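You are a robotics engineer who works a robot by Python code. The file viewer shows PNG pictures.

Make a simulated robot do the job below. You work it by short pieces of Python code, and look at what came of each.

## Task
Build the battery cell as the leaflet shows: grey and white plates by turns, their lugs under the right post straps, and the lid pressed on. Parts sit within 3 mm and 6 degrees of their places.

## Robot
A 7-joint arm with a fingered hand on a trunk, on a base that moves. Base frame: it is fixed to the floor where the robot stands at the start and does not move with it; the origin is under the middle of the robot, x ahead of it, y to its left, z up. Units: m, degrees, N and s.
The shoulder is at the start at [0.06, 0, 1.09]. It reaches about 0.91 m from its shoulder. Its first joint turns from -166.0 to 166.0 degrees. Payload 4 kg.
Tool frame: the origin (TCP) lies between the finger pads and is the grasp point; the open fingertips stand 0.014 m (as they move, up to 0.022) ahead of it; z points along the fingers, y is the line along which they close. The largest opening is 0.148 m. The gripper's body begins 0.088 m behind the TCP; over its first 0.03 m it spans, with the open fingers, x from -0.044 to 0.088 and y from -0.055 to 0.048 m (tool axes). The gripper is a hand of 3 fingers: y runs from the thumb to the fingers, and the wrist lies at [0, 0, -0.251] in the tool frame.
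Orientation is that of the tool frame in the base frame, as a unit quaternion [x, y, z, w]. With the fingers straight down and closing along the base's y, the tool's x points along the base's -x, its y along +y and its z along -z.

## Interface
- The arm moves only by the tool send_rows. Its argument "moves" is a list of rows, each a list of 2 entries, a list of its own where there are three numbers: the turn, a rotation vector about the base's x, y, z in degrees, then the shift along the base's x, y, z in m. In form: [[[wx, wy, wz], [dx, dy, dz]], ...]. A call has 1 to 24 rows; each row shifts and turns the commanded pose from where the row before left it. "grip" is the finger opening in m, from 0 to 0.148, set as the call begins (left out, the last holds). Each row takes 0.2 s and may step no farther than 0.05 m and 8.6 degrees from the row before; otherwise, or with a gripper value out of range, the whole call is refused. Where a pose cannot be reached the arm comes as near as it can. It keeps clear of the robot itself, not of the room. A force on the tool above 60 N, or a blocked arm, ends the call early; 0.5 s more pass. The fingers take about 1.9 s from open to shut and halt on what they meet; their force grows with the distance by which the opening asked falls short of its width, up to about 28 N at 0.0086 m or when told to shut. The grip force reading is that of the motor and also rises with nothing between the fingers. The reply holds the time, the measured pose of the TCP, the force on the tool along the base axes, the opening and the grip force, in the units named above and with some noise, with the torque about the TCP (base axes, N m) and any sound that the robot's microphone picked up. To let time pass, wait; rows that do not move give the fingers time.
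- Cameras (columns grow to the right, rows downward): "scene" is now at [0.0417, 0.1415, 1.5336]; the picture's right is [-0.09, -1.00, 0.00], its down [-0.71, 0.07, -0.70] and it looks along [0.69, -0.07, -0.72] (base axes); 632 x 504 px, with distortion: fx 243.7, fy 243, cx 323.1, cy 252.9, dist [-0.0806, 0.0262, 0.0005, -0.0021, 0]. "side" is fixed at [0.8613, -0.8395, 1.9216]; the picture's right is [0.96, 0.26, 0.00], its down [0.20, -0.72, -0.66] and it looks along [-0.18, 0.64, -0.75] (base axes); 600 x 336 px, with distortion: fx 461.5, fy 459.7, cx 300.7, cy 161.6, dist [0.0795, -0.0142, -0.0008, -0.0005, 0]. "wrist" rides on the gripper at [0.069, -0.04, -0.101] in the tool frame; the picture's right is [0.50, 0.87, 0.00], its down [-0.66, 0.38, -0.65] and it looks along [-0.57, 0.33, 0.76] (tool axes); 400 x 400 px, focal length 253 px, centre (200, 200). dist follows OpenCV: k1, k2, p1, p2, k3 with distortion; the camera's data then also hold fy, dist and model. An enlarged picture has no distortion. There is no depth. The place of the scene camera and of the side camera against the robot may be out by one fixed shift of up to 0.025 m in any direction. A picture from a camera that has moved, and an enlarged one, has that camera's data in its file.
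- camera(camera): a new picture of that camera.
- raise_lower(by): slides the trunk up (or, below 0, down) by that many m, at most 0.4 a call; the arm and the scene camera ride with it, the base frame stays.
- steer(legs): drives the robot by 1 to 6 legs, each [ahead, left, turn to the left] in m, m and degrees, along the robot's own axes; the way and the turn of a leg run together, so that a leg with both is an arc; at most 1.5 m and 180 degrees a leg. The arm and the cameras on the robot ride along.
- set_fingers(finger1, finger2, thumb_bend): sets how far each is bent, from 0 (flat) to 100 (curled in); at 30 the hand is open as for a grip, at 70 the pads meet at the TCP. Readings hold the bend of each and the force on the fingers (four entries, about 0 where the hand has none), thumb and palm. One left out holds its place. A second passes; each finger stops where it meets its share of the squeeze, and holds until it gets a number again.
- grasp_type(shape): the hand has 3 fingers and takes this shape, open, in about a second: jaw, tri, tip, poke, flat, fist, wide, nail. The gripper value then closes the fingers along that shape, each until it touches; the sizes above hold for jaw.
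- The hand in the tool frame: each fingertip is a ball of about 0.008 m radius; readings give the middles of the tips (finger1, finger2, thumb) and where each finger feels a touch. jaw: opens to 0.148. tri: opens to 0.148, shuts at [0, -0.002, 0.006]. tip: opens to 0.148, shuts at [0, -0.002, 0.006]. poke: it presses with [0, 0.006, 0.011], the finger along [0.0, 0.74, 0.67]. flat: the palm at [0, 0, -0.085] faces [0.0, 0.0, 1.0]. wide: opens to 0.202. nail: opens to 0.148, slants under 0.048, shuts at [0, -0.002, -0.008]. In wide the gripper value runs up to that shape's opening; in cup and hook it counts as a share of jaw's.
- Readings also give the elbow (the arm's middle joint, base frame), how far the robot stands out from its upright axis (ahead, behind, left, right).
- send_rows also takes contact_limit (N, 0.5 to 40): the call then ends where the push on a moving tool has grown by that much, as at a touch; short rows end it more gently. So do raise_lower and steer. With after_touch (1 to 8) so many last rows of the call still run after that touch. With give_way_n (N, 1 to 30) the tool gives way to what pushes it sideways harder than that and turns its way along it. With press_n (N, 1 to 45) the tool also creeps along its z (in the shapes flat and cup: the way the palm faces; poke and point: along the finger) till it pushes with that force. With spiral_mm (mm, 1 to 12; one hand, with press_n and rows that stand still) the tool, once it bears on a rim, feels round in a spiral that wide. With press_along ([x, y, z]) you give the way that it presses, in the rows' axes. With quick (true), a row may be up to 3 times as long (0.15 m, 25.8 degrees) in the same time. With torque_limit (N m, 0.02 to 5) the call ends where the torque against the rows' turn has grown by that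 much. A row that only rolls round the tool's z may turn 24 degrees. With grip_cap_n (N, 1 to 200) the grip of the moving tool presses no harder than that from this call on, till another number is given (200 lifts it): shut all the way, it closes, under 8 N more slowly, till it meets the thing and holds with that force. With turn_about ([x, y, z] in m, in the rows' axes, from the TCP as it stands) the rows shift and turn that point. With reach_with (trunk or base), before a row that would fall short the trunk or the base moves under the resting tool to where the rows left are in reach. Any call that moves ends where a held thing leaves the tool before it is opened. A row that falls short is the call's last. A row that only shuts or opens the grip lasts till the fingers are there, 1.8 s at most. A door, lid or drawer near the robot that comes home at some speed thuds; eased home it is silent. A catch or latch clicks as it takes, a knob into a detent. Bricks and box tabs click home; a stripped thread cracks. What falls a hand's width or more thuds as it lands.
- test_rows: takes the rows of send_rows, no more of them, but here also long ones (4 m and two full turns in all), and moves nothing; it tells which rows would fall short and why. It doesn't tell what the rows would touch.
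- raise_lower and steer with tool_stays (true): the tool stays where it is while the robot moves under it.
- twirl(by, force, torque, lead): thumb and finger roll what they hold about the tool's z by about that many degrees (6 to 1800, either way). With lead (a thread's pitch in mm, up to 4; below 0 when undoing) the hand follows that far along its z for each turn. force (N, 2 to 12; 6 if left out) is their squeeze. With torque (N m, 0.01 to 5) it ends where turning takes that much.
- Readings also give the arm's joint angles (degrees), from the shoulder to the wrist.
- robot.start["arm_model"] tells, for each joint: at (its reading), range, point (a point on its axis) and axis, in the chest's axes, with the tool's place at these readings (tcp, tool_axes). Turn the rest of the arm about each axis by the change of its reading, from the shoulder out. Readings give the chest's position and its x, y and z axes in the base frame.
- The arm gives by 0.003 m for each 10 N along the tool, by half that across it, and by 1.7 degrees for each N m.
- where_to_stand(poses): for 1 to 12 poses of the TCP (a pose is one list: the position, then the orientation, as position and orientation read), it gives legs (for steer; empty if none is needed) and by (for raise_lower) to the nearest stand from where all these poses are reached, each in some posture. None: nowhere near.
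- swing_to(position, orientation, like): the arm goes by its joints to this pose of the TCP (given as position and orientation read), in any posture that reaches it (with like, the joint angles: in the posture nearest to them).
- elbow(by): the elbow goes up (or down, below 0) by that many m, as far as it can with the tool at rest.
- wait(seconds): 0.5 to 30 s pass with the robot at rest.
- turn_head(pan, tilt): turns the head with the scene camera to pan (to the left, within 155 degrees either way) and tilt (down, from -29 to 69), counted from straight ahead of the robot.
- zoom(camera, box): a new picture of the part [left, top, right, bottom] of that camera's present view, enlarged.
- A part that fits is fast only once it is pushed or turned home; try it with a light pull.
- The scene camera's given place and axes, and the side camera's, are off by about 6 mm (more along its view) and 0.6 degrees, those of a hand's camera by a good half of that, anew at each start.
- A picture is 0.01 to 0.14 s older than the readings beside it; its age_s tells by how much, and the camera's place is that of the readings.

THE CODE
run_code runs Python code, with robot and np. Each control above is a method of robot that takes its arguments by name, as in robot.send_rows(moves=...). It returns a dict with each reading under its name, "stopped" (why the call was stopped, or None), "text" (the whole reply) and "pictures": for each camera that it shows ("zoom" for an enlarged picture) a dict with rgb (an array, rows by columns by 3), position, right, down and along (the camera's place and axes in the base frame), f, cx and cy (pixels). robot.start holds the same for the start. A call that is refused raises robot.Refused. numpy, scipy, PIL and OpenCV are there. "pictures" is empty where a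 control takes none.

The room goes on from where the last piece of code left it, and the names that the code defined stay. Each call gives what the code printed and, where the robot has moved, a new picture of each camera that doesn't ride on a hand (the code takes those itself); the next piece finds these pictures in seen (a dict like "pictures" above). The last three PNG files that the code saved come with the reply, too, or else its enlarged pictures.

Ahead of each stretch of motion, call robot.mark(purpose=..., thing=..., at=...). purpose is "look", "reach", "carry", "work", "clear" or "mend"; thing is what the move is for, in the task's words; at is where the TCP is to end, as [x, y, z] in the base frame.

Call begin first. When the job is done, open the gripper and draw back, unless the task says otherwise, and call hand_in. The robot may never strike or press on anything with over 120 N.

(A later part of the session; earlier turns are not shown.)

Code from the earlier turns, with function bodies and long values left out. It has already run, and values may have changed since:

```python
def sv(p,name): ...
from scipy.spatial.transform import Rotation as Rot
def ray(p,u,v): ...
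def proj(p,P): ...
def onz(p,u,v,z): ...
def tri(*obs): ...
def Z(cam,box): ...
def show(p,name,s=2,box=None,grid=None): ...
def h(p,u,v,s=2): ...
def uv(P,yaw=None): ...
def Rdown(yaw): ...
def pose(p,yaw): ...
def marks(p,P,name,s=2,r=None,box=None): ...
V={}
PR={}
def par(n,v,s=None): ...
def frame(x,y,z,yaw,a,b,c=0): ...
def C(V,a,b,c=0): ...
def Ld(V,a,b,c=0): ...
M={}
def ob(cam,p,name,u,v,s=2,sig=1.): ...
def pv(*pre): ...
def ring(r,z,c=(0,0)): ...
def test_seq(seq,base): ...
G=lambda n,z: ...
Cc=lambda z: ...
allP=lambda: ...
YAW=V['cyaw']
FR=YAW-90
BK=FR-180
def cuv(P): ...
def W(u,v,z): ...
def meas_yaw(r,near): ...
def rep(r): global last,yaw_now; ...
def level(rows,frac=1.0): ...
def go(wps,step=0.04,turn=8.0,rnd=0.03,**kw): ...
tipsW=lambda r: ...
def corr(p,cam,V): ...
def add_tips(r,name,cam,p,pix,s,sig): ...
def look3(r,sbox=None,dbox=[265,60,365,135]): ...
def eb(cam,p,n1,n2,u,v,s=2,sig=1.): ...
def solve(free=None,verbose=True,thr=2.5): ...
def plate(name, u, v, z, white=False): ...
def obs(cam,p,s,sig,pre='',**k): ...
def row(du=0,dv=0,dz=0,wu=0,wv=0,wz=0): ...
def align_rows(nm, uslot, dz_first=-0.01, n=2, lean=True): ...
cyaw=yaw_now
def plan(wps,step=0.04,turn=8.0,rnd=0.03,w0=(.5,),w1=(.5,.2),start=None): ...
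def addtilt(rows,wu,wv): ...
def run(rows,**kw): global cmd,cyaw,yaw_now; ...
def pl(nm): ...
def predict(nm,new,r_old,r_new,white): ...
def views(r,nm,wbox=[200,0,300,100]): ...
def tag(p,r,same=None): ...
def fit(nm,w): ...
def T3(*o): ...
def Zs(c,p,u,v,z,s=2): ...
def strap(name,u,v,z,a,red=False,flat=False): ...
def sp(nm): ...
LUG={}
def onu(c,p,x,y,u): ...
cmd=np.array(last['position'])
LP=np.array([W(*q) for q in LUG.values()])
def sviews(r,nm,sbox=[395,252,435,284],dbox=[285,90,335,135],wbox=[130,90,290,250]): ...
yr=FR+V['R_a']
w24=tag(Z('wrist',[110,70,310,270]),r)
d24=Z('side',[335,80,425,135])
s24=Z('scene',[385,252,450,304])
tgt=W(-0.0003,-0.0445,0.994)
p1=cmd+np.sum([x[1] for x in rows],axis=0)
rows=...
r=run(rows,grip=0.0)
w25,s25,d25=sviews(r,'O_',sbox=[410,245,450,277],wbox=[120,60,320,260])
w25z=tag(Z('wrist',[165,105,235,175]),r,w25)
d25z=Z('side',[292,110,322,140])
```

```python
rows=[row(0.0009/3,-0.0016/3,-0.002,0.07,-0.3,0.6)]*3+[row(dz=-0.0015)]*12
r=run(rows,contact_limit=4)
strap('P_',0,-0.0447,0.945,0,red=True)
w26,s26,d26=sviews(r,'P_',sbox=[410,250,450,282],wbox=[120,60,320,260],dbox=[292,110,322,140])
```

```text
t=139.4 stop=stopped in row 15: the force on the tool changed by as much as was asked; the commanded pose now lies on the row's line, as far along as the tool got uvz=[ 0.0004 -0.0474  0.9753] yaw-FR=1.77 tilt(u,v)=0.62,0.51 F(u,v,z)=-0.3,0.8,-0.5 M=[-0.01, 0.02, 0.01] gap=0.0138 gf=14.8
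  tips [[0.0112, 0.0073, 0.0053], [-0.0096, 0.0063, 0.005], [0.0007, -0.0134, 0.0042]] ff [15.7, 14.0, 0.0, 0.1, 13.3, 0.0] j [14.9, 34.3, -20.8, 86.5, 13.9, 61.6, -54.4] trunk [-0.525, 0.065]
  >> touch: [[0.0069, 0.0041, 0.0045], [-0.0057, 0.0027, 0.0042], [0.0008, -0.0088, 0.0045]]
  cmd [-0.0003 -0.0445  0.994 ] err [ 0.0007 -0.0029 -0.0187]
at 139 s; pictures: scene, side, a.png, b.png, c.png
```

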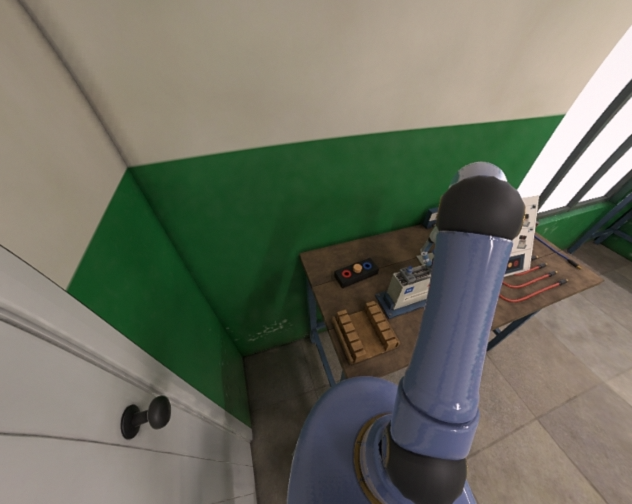

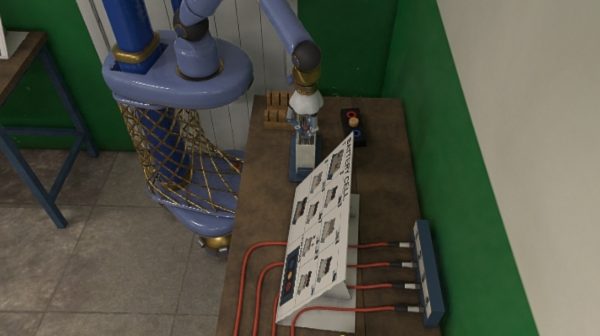

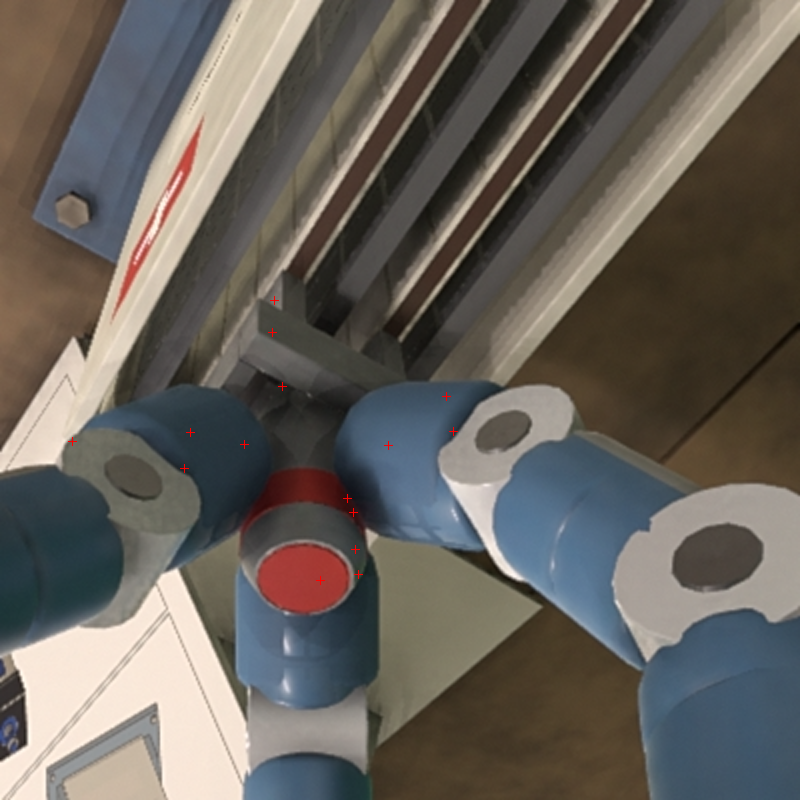

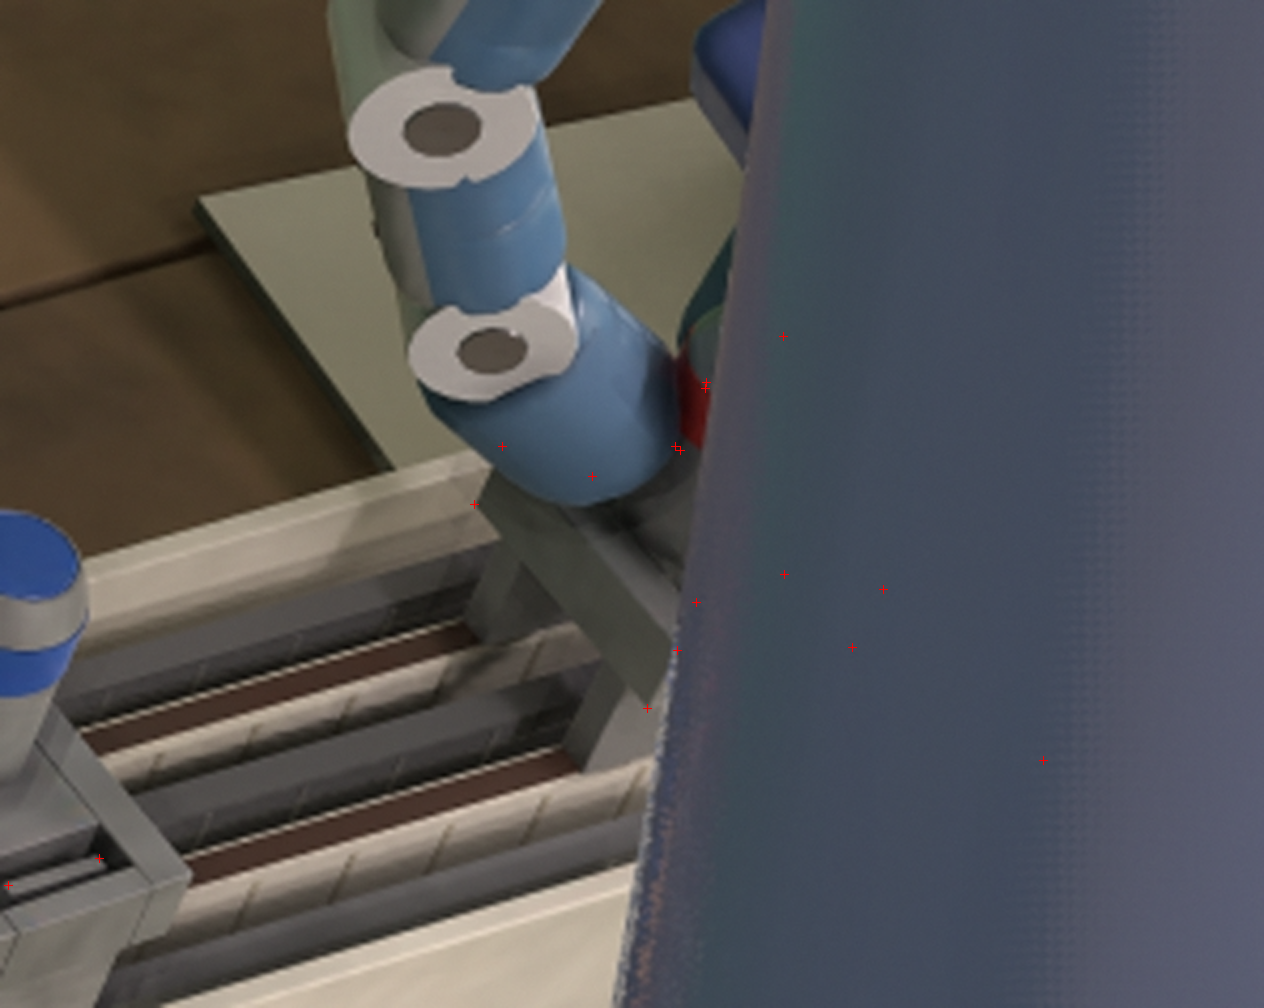

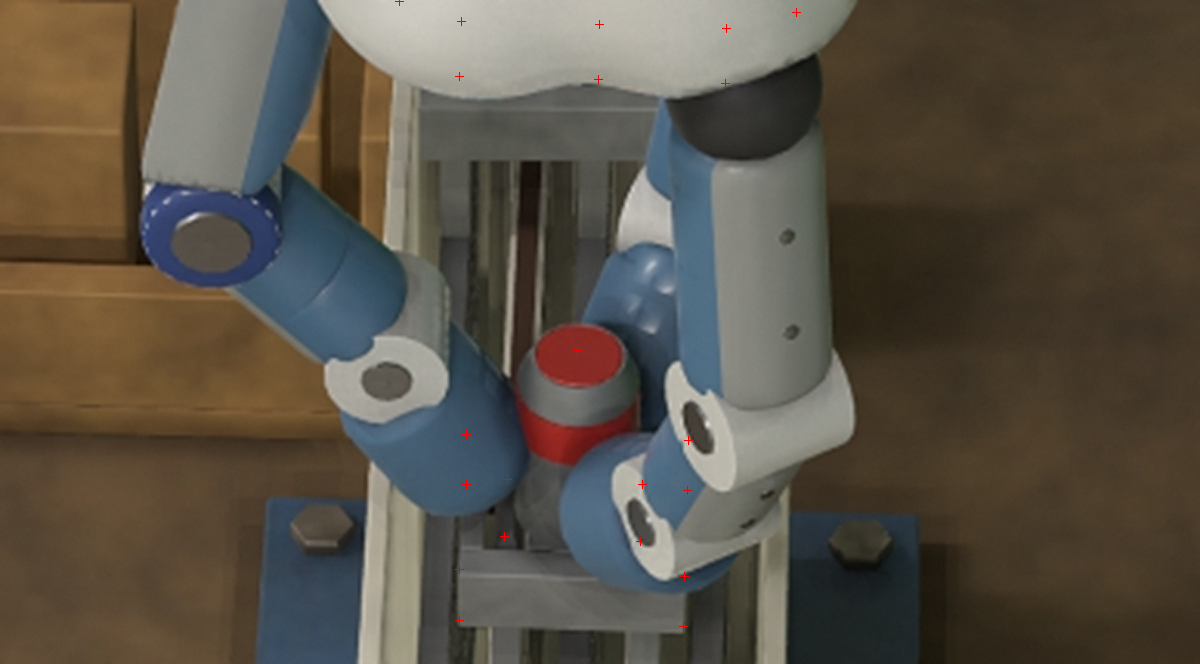

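```python
robot.mark(purpose='clear',thing='red post strap',at=list(map(float,cmd+[0,0,0.05])))
r=run([row(0,0.0003,0)],grip=0.034)
yl=FR+(V['lyaw']-YAW)
lc=cuv(M['cap'](V));print(lc,yl-FR,V['lz'])
tgt=W(lc[0],lc[1],0.878)
robot.mark(purpose='reach',thing='lid',at=list(map(float,W(lc[0],lc[1],0.847))))
rows=addtilt(plan([(np.r_[cmd[:2],1.03],FR+1.8),(W(0.085,0.045,1.015),FR+4),(tgt+[0,0,.06],yl),(tgt,yl)],step=0.034,rnd=0.03,w1=(.7,.45,.25,.12,.05)),-0.5,0.6)
r=run(rows[:2])
r=run(rows[2:],grip=0.052)
LID=lambda:np.array([M[n](V) for n in ['lidBL','lidBR','lidFL','lidFR','cap','lidredhole','lidbluehole']])
w27=tag(robot.camera(camera='wrist')['pictures']['wrist'],r);marks(corr(w27,'w',V),np.vstack([tipsW(r),LID()]),'a.png',s=3)
d27=Z('side',[315,85,415,145]);marks(corr(d27,'d',V),np.vstack([tipsW(r),LID()]),'b.png')
s27=Z('scene',[385,252,450,304]);marks(corr(s27,'s',V),np.vstack([sp('N_'),sp('P_')]),'c.png')
d27b=Z('side',[280,98,340,142])
```

```text
t=140.7 stop=None uvz=[ 0.0004 -0.0474  0.975 ] yaw-FR=1.77 tilt(u,v)=0.53,0.43 F(u,v,z)=-0.4,0.1,-0.9 M=[0.01, 0.0, -0.01] gap=0.0341 gf=0.0
  tips [[0.0209, 0.0126, 0.0063], [-0.021, 0.0116, 0.0062], [0.0, -0.0244, 0.0051]] ff [0.0, 0.0, 0.1, 0.1, 0.1, 0.0] j [14.9, 34.4, -20.8, 86.5, 13.9, 61.6, -54.4] trunk [-0.525, 0.065]
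  cmd [ 0.0004 -0.0471  0.9753] err [ 0.0001 -0.0003 -0.0003]
[0.1564 0.1297 0.8458] 6.7606905475683305 0.8310456056232873
t=142.2 stop=None uvz=[ 0.0054 -0.0426  1.0204] yaw-FR=1.77 tilt(u,v)=0.52,0.27 F(u,v,z)=-0.0,-0.6,0.1 M=[-0.01, 0.02, -0.01] gap=0.0348 gf=0.0
  tips [[0.0212, 0.0128, 0.0056], [-0.0221, 0.0121, 0.0063], [0.0, -0.0244, 0.0051]] ff [0.0, 0.1, 0.0, 0.0, 0.0, 0.0] j [14.1, 31.5, -21.2, 82.6, 12.4, 68.0, -52.5] trunk [-0.525, 0.065]
  cmd [ 0.0051 -0.0419  1.0218] err [ 0.0003 -0.0007 -0.0014]
t=145.2 stop=None uvz=[0.1549 0.1297 0.8752] yaw-FR=6.70 tilt(u,v)=0.31,-0.18 F(u,v,z)=-1.2,0.2,-0.6 M=[0.03, 0.02, 0.04] gap=0.0533 gf=0.1
  tips [[0.0292, 0.0168, 0.0061], [-0.0299, 0.0168, 0.0062], [-0.0002, -0.0345, 0.0044]] ff [0.0, 0.0, 0.0, 0.1, 0.0, 0.1] j [-5.3, 49.2, -15.3, 77.7, 14.1, 54.7, -33.4] trunk [-0.525, 0.065]
  cmd [0.1564 0.1297 0.878 ] err [-0.0015 -0.     -0.0028]
at 145 s; pictures: scene, side, a.png, b.png, c.png
```

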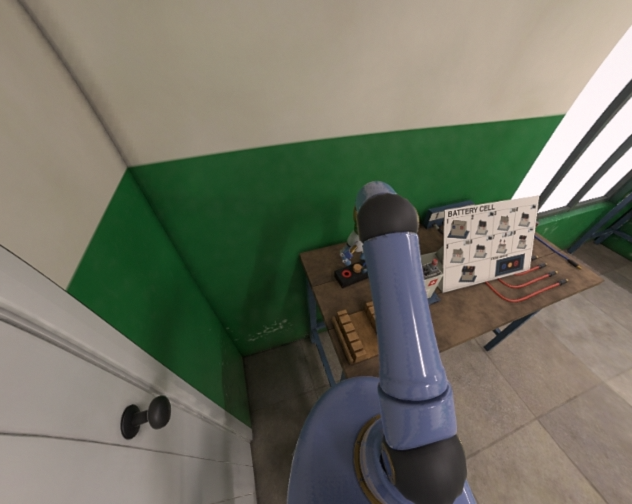

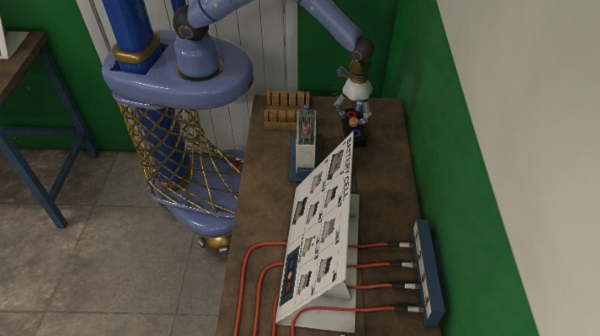

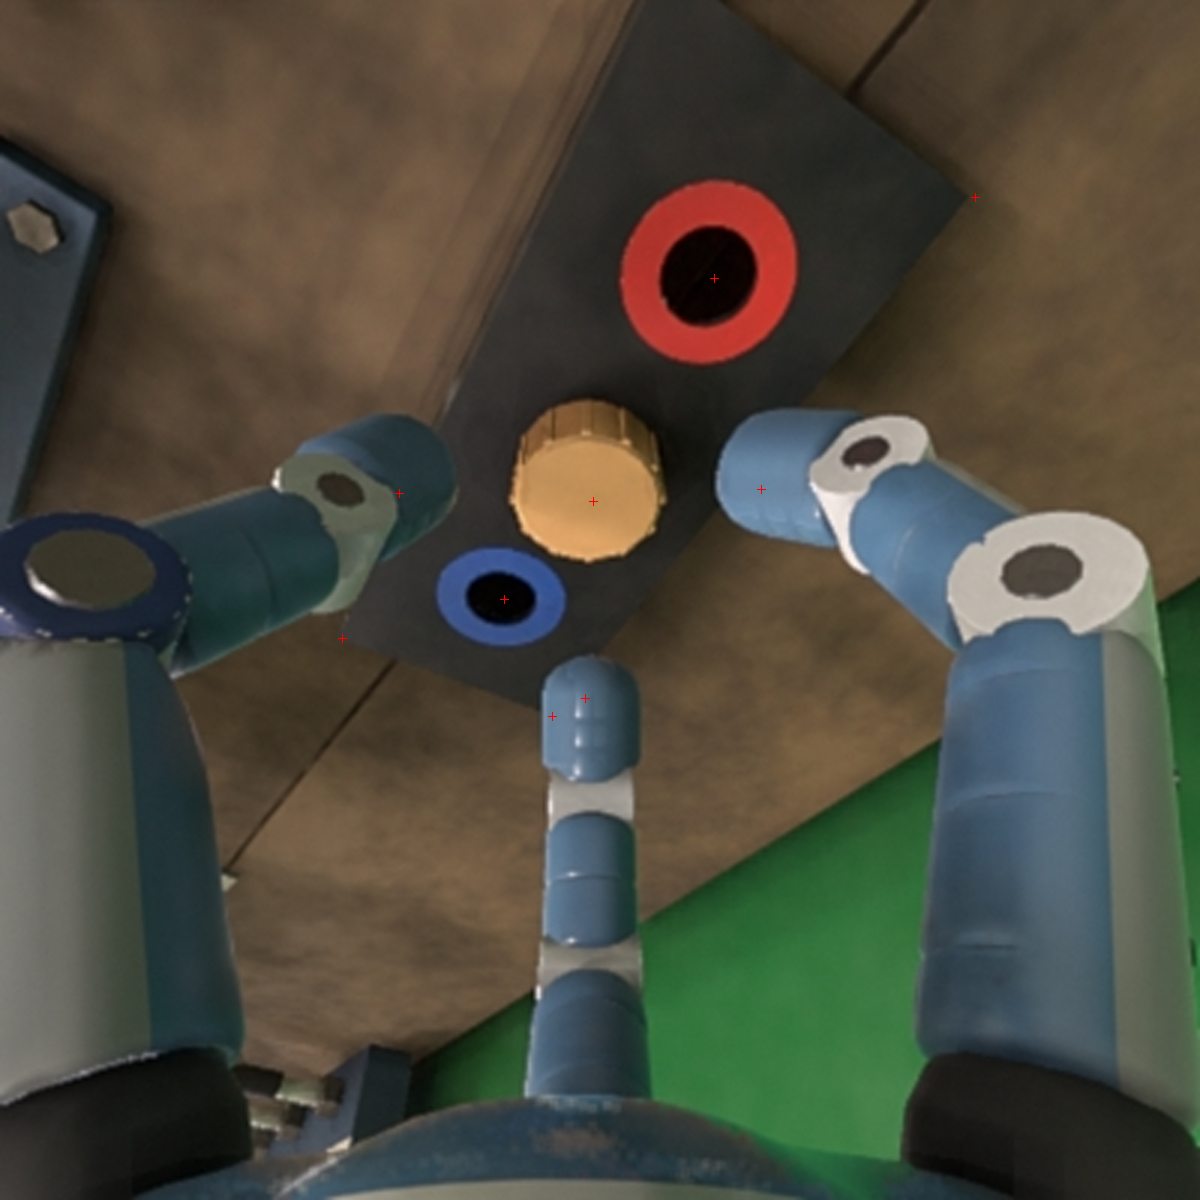

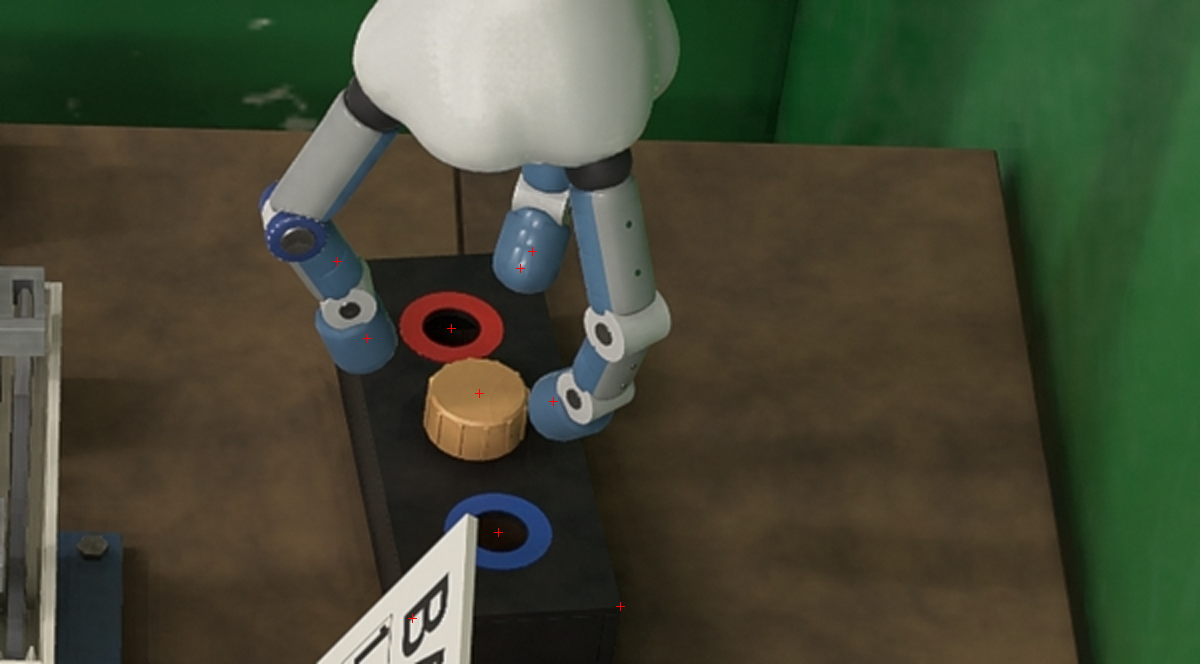

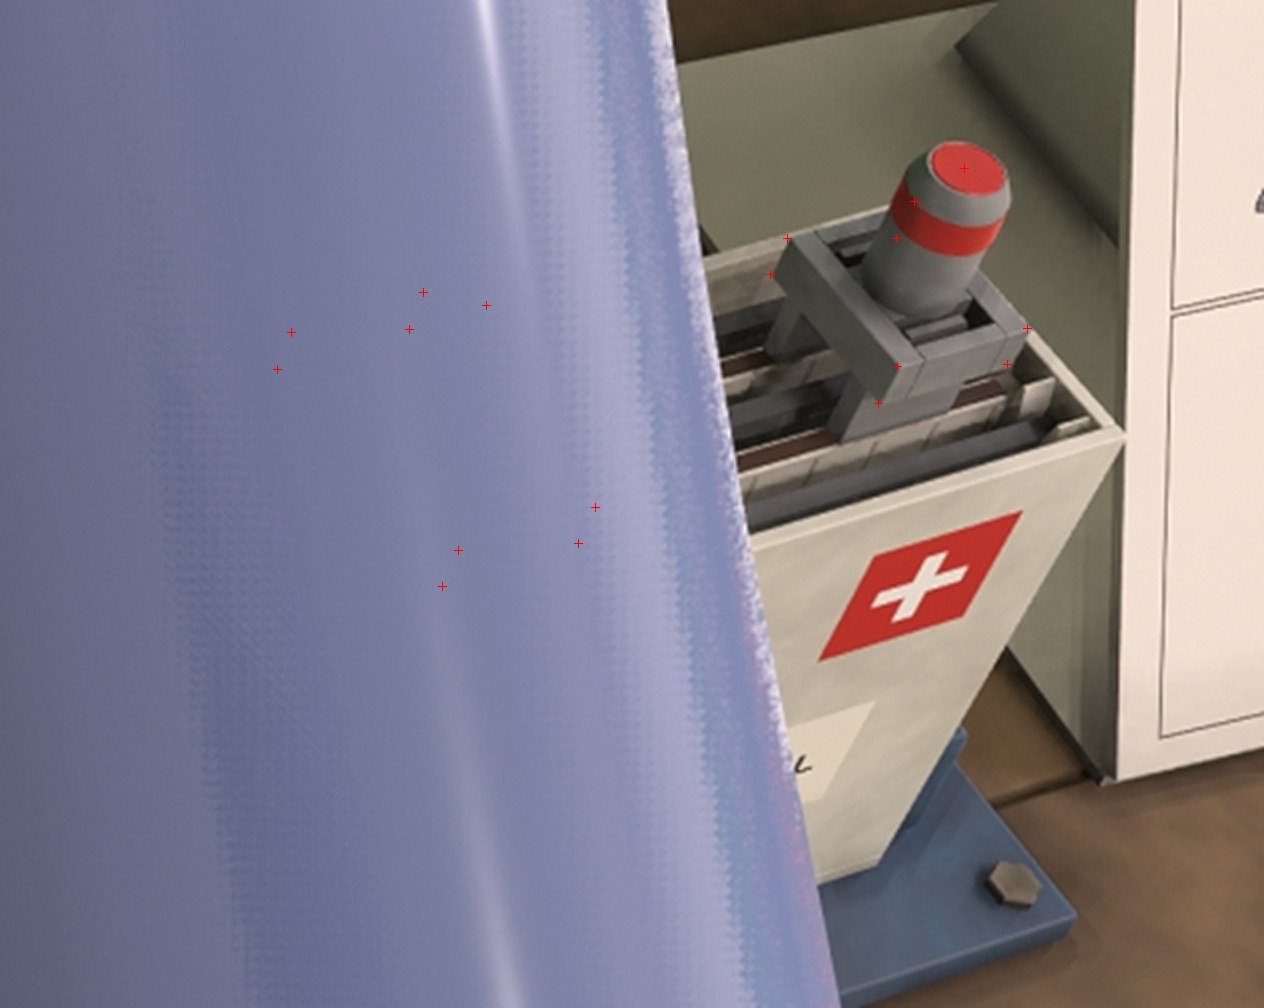

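```python
cmd=W(0.1555,0.1296,0.876)
rows=[row(0.0005,0,-0.007),row(0.0004,0,-0.009),row(dz=-0.006),row(dz=-0.0035),row(dz=-0.002),row(dz=-0.001)]
r=run(rows,contact_limit=4)
r=run([row()],grip=0.0,grip_cap_n=24)
w28=tag(robot.camera(camera='wrist')['pictures']['wrist'],r);marks(corr(w28,'w',V),np.vstack([LID()]),'a.png',s=3)
d28=Z('side',[315,85,415,145]);marks(corr(d28,'d',V),np.vstack([tipsW(r),LID()]),'b.png')
show(d27b,'c.png')
```

```text
t=147.0 stop=None uvz=[0.1567 0.13   0.8467] yaw-FR=6.70 tilt(u,v)=0.31,-0.18 F(u,v,z)=-0.2,-0.6,0.2 M=[-0.01, 0.0, -0.01] gap=0.0533 gf=0.1
  tips [[0.0292, 0.0168, 0.0061], [-0.0299, 0.0168, 0.0062], [-0.0002, -0.0345, 0.0044]] ff [0.2, 0.0, 0.0, 0.0, 0.1, 0.0] j [-4.9, 52.0, -14.6, 77.6, 14.5, 51.9, -33.5] trunk [-0.525, 0.065]
  cmd [0.1564 0.1296 0.8475] err [ 0.0003  0.0005 -0.0008]
t=148.7 stop=None uvz=[0.1566 0.1301 0.8466] yaw-FR=6.70 tilt(u,v)=0.31,-0.18 F(u,v,z)=0.1,-0.0,0.7 M=[-0.06, -0.01, -0.01] gap=0.0275 gf=16.0
  tips [[0.016, 0.0087, 0.0057], [-0.0164, 0.01, 0.0045], [-0.0001, -0.0216, 0.0048]] ff [17.2, 18.4, 0.1, 0.0, 18.0, 0.0] j [-4.9, 52.0, -14.6, 77.7, 14.5, 51.8, -33.5] trunk [-0.525, 0.065]
  >> touch: [[0.0109, 0.0058, 0.0053], [-0.0128, 0.0072, 0.0054], [-0.0008, -0.0161, 0.0046]]
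  cmd [0.1564 0.1296 0.8475] err [ 0.0002  0.0005 -0.0009]
at 149 s; pictures: scene, side, a.png, b.png, c.png
```

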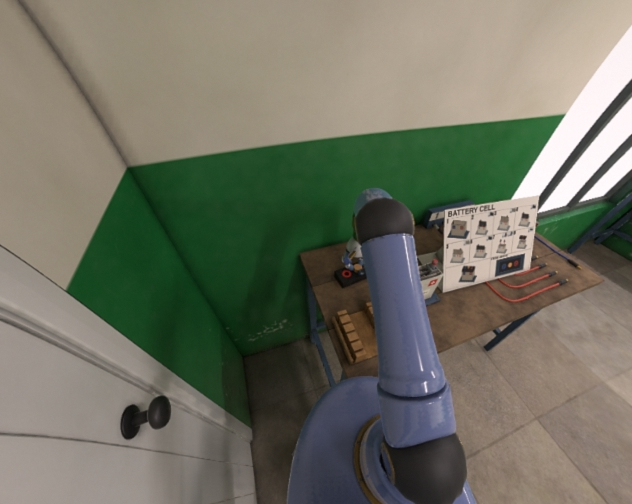

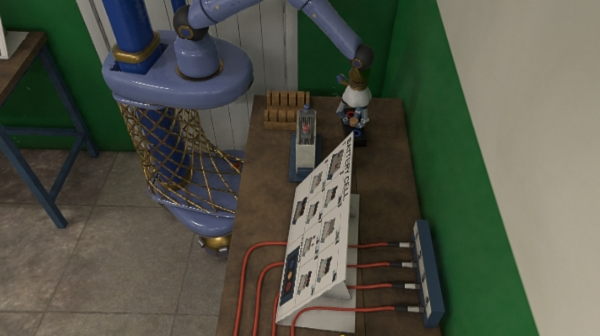

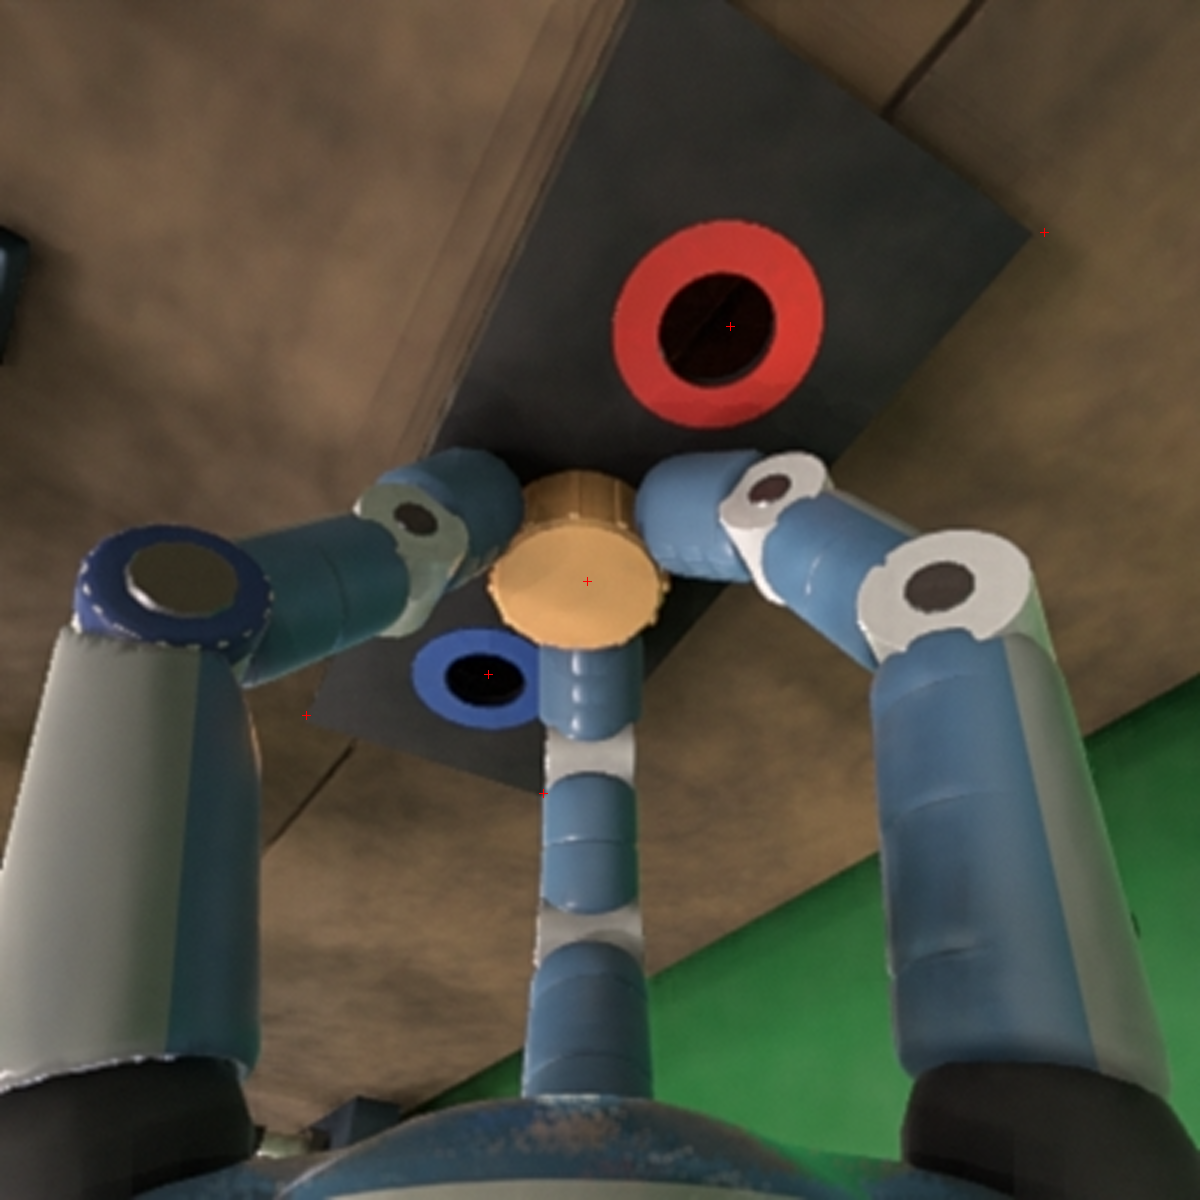

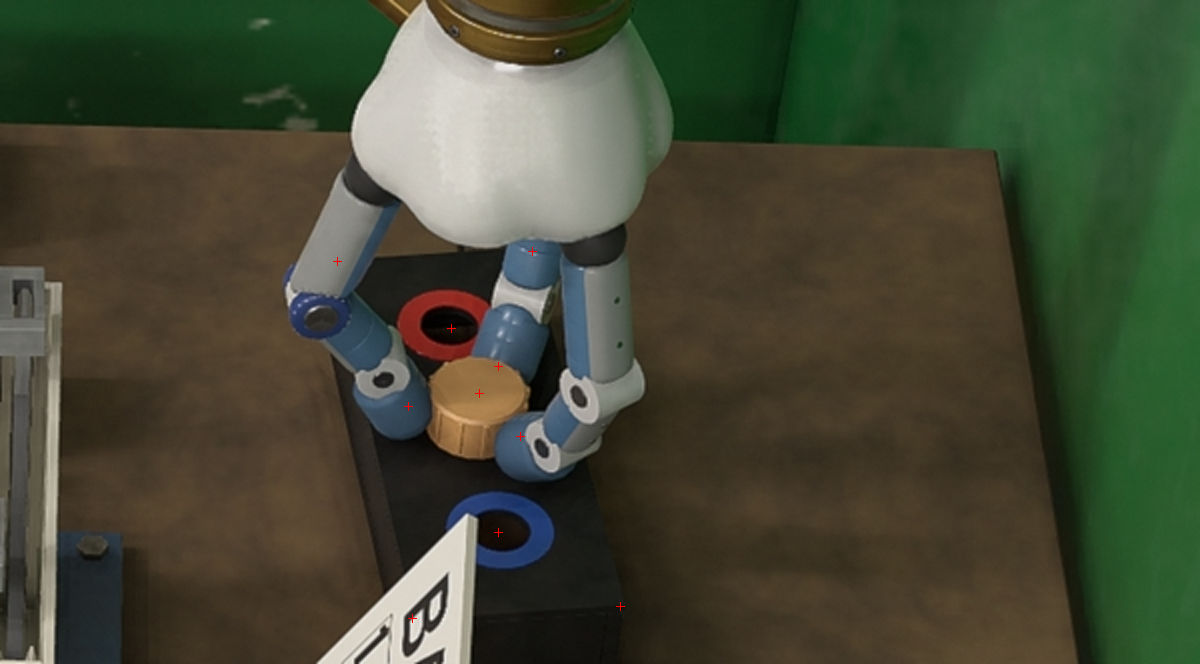

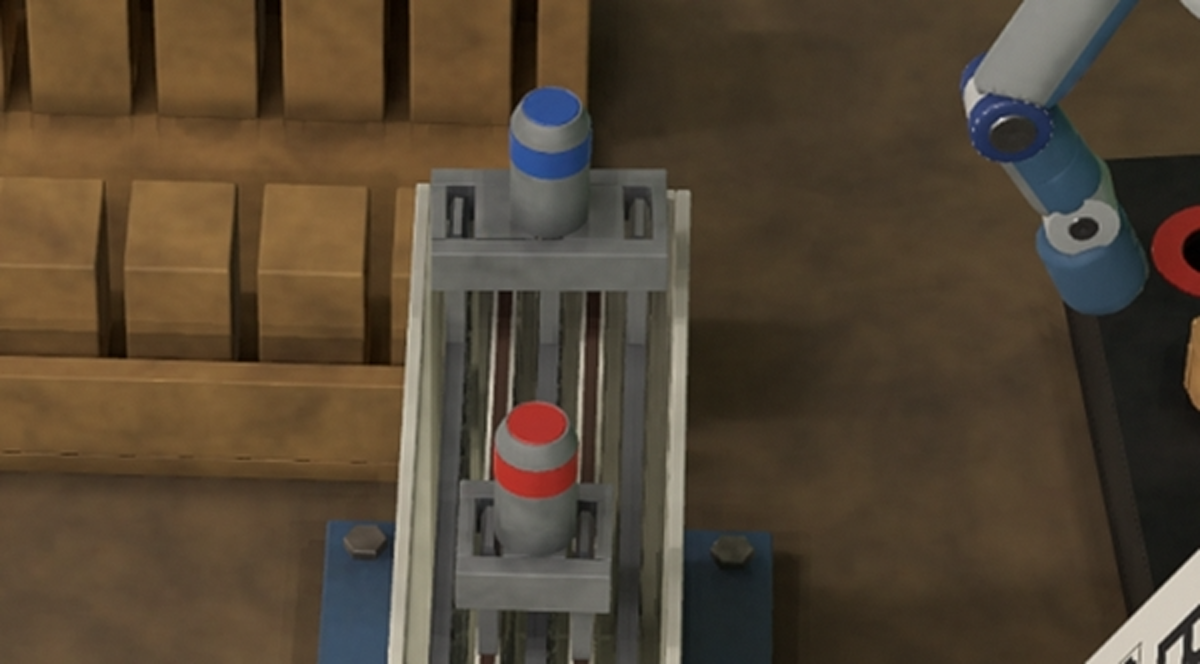

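```python
for n,o in {'bluepost':[('s',s24,481,310),('d',d27b,551,106)],'redpost':[('s',s27,967,168),('d',d27b,536,423)]}.items():
    X,e=T3(*o);LUG[n]=cuv(X);print(n,cuv(X),round(e,4))
ye=BK-0.7
tgt=W(0,0,1.022)
robot.mark(purpose='carry',thing='lid',at=list(map(float,W(0,0,0.98))))
rows=[row(),row(dz=0.004),row(dz=0.01)]
p1=cmd+np.sum([x[1] for x in rows],axis=0)
rows+=plan([(np.r_[p1[:2],1.052],yl-88),(W(0,0,1.052),ye)],step=0.034,turn=8.4,rnd=0.05,w0=(.5,),w1=(.6,.3),start=(p1,cyaw))
rows+=[row(dz=z) for z in (-.006,-.009,-.007,-.004,-.0025,-.0015)]
print(len(rows),robot.test_rows(moves=[[[0,0,-94.],list(map(float,W(lc[0],lc[1],1.05)-cmd))],[[0,0,-93.5],list(map(float,W(0,0,1.05)-W(lc[0],lc[1],1.05)))],row(dz=-.08)])['text'])
r=run(rows[:13],grip=0.0)
assert not r['stopped'] and r['finger_gap']>0.02
r=run(rows[13:])
par('lH',.0315)
def lid(name,u,v,z,a=0):
    for k,x in dict(u=u,v=v,z=z,a=a,l=0,r=0).items(): par(name+k,x)
    PR[name+'l']=(0,3.);PR[name+'r']=(0,3.)
    def P(Vv_,q):
        R_=Rot.from_euler('xyz',[Vv_[name+'r'],Vv_[name+'l'],Vv_[name+'a']],degrees=True);q=R_.apply(q)
        return C(Vv_,Vv_[name+'u']+q[0],Vv_[name+'v']+q[1],Vv_[name+'z']+q[2]-Vv_['cz'])
    for n,(a_,b_) in {'BL':(1,1),'BR':(1,-1),'FR':(-1,-1),'FL':(-1,1)}.items():
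        M[name+n]=lambda Vv_,a=a_,b=b_:P(Vv_,[a*Vv_['lW']/2,b*Vv_['lL']/2,Vv_['lH']]);M[name+n+'b']=lambda Vv_,a=a_,b=b_:P(Vv_,[a*Vv_['lW']/2,b*Vv_['lL']/2,0])
    M[name+'hb']=lambda Vv_:P(Vv_,[0,Vv_['lh'],Vv_['lH']]);M[name+'hr']=lambda Vv_:P(Vv_,[0,-Vv_['lh'],Vv_['lH']]);M[name+'cap']=lambda Vv_:P(Vv_,[0,0,Vv_['lH']+Vv_['capH']])
def lp(nm): return np.array([M[nm+k](V) for k in ['BL','BR','FR','FL','BLb','BRb','FRb','FLb','hb','hr','cap']]+[M[n](V) for n in ['cBL','cBR','cFL','cFR','boltFR','boltBR','boltBL','boltFL']])
def lviews(r,nm,sbox=[378,245,438,293]):
    w=tag(robot.camera(camera='wrist')['pictures']['wrist'],r);d=Z('side',[275,92,345,150]);s=Z('scene',sbox)
    marks(corr(w,'w',V),lp(nm),'a.png',s=3);marks(corr(s,'s',V),lp(nm),'b.png');marks(corr(d,'d',V),lp(nm),'c.png');return w,s,d
lid('Q_',0,0,0.975)
w29,s29,d29=lviews(r,'Q_')
```

```text
bluepost [-0.0001  0.0457  0.9826] 0.0001
redpost [-0.0003 -0.0454  0.9825] 0.0003
33 every row is in reach
fingertips at the last pose, as now bent (base frame): [[0.622, 0.124, 0.965], [0.614, 0.156, 0.966], [0.648, 0.146, 0.965]]
t=151.8 stop=None uvz=[0.1541 0.1278 1.0286] yaw-FR=-72.97 tilt(u,v)=-0.24,0.22 F(u,v,z)=-0.6,-0.1,-0.7 M=[-0.04, 0.02, 0.03] gap=0.0279 gf=24.5
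  tips [[0.0153, 0.0085, 0.0054], [-0.0164, 0.01, 0.0045], [-0.0001, -0.0216, 0.0048]] ff [19.6, 21.8, 0.0, 0.1, 21.7, 0.0] j [-14.1, 42.3, -33.8, 66.7, 22.6, 77.5, 41.9] trunk [-0.525, 0.065]
  >> touch: [[0.0108, 0.0067, 0.0051], [-0.0129, 0.007, 0.0051], [-0.0006, -0.0156, 0.0058]]
  cmd [0.1526 0.1264 1.0283] err [0.0016 0.0014 0.0003]
t=156.0 stop=None uvz=[0.0023 0.0002 1.0239] yaw-FR=-180.52 tilt(u,v)=0.02,0.16 F(u,v,z)=0.2,-0.3,-1.2 M=[0.0, 0.02, 0.0] gap=0.0279 gf=23.6
  tips [[0.0149, 0.0081, 0.005], [-0.0173, 0.0092, 0.0046], [-0.0001, -0.0216, 0.0048]] ff [19.3, 22.7, 0.0, 0.0, 23.2, 0.0] j [-16.5, 38.4, -61.8, 90.4, 35.1, 72.7, 116.0] trunk [-0.525, 0.065]
  >> touch: [[0.0109, 0.0059, 0.0055], [-0.0137, 0.0062, 0.0061], [0.0001, -0.0162, 0.0044]]
  cmd [0.    0.    1.022] err [0.0023 0.0002 0.0019]
at 156 s; pictures: scene, side, a.png, b.png, c.png
```

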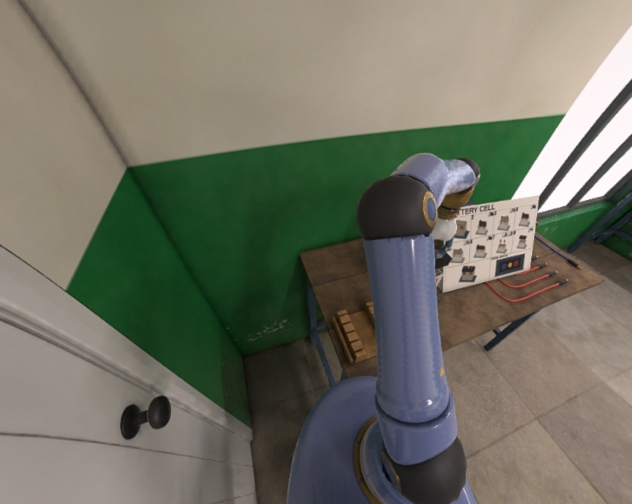

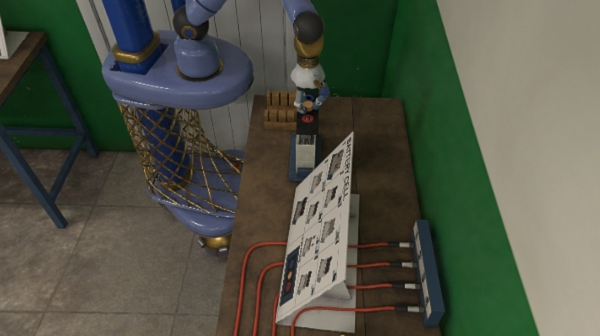

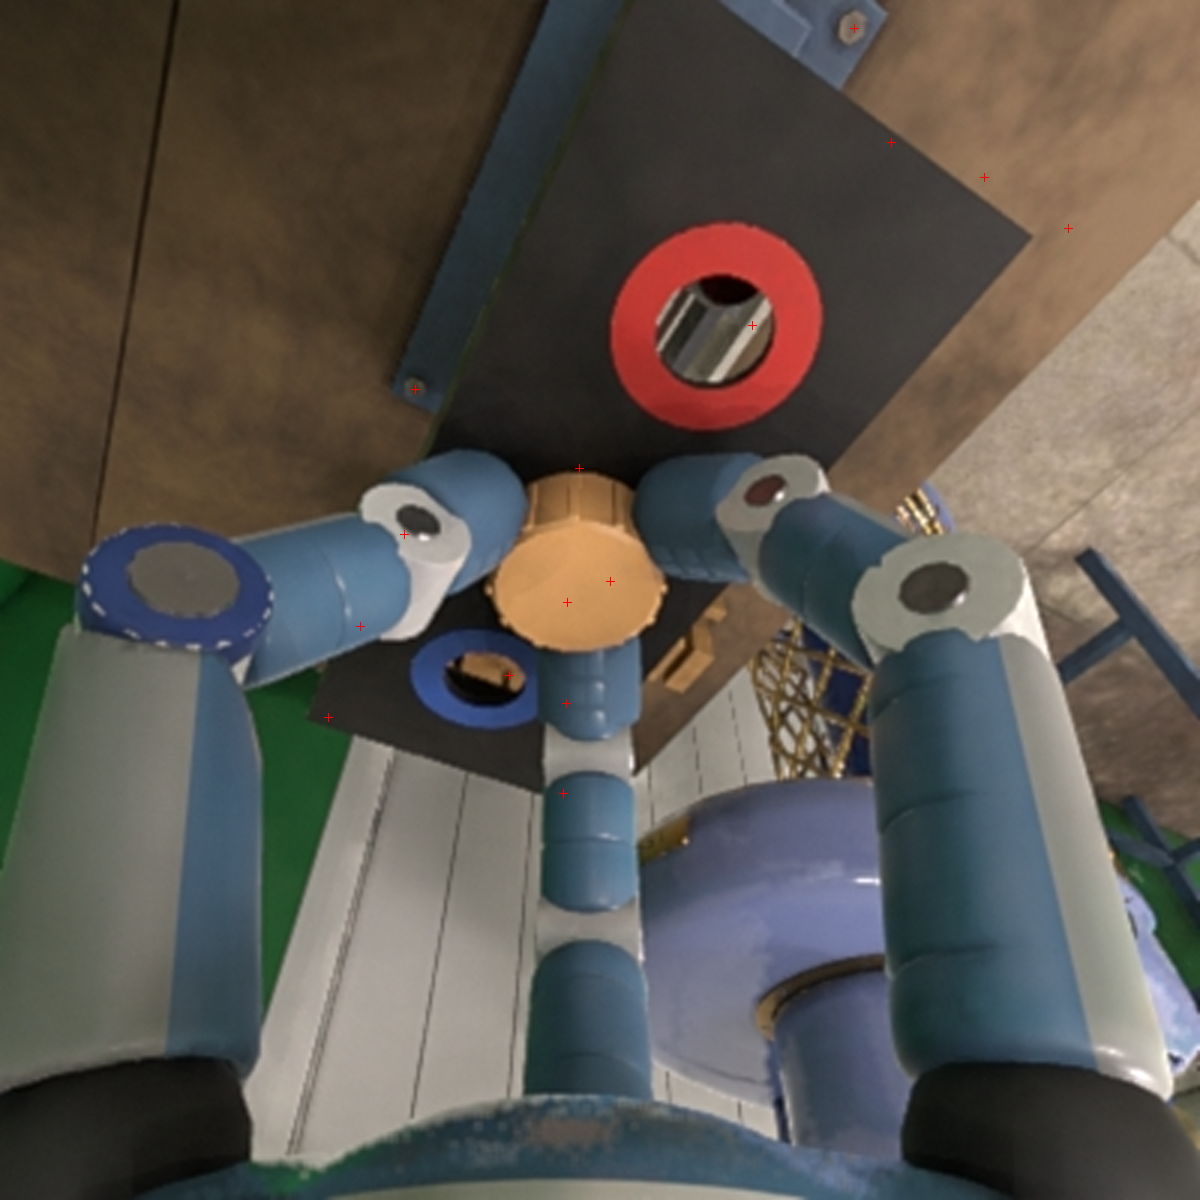

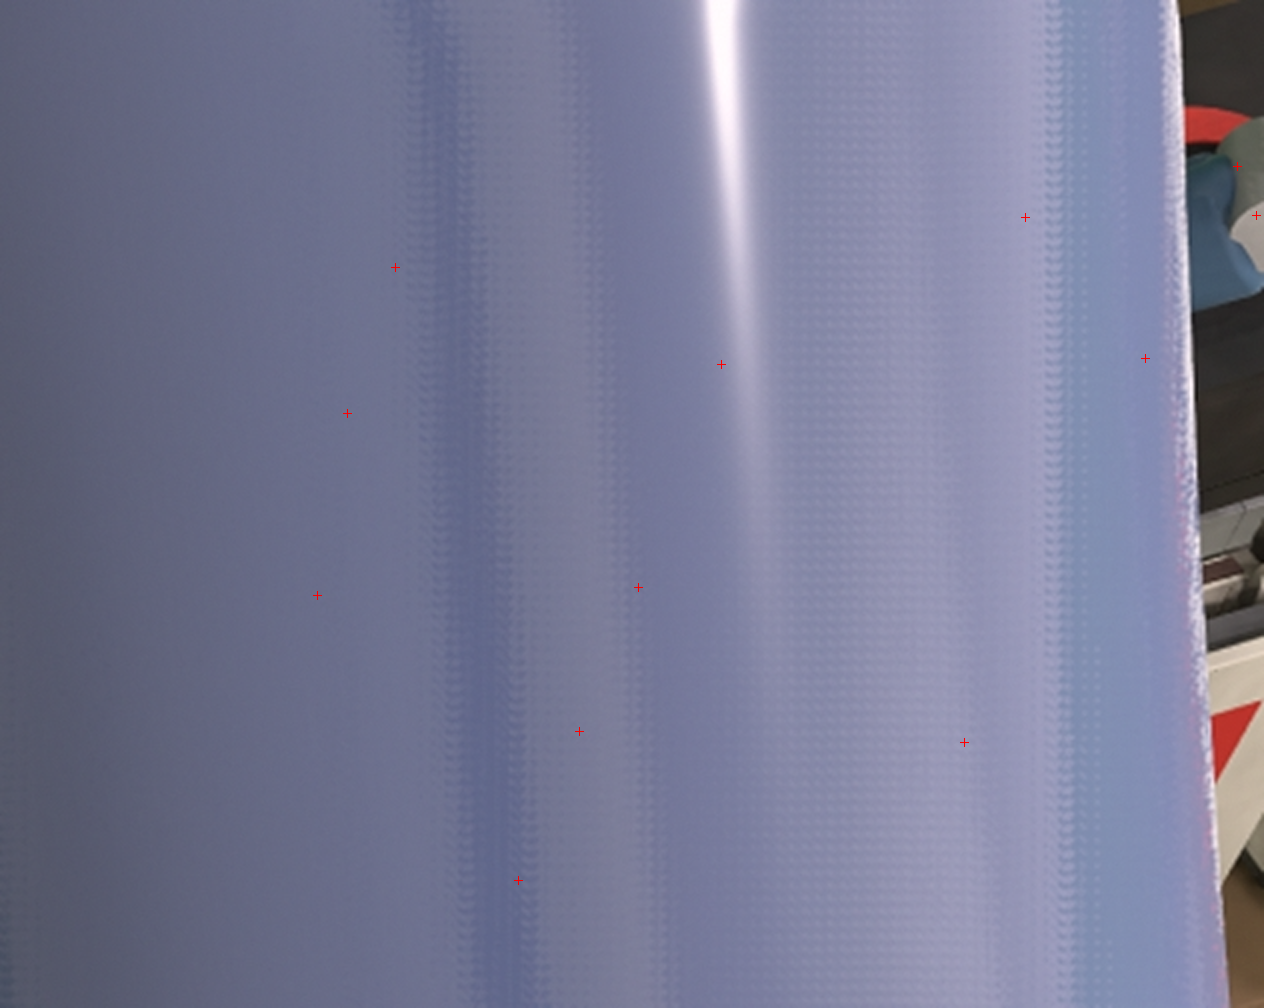

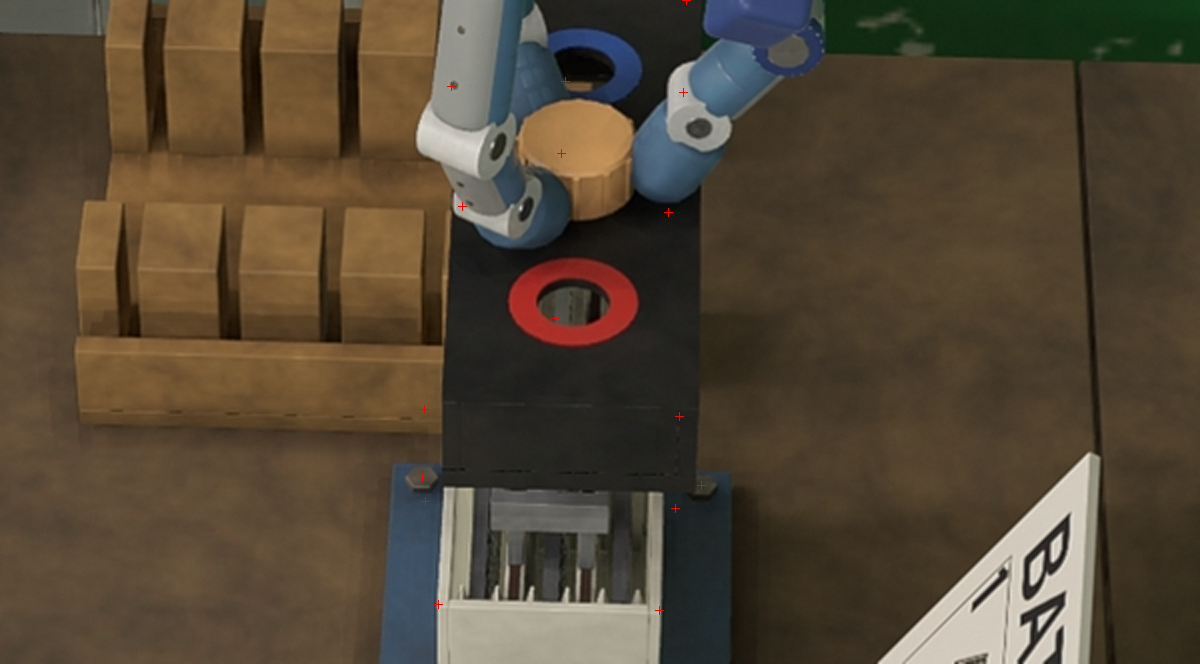

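```python
s29b=Z('scene',[425,240,470,290]);marks(corr(s29b,'s',V),lp('Q_'),'a.png')
w29b=tag(Z('wrist',[195,0,355,160]),r,w29);show(w29b,'b.png')
w29c=tag(Z('wrist',[80,110,240,270]),r,w29);show(w29c,'c.png')
```

```text
at 156 s; pictures: a.png, b.png, c.png
```

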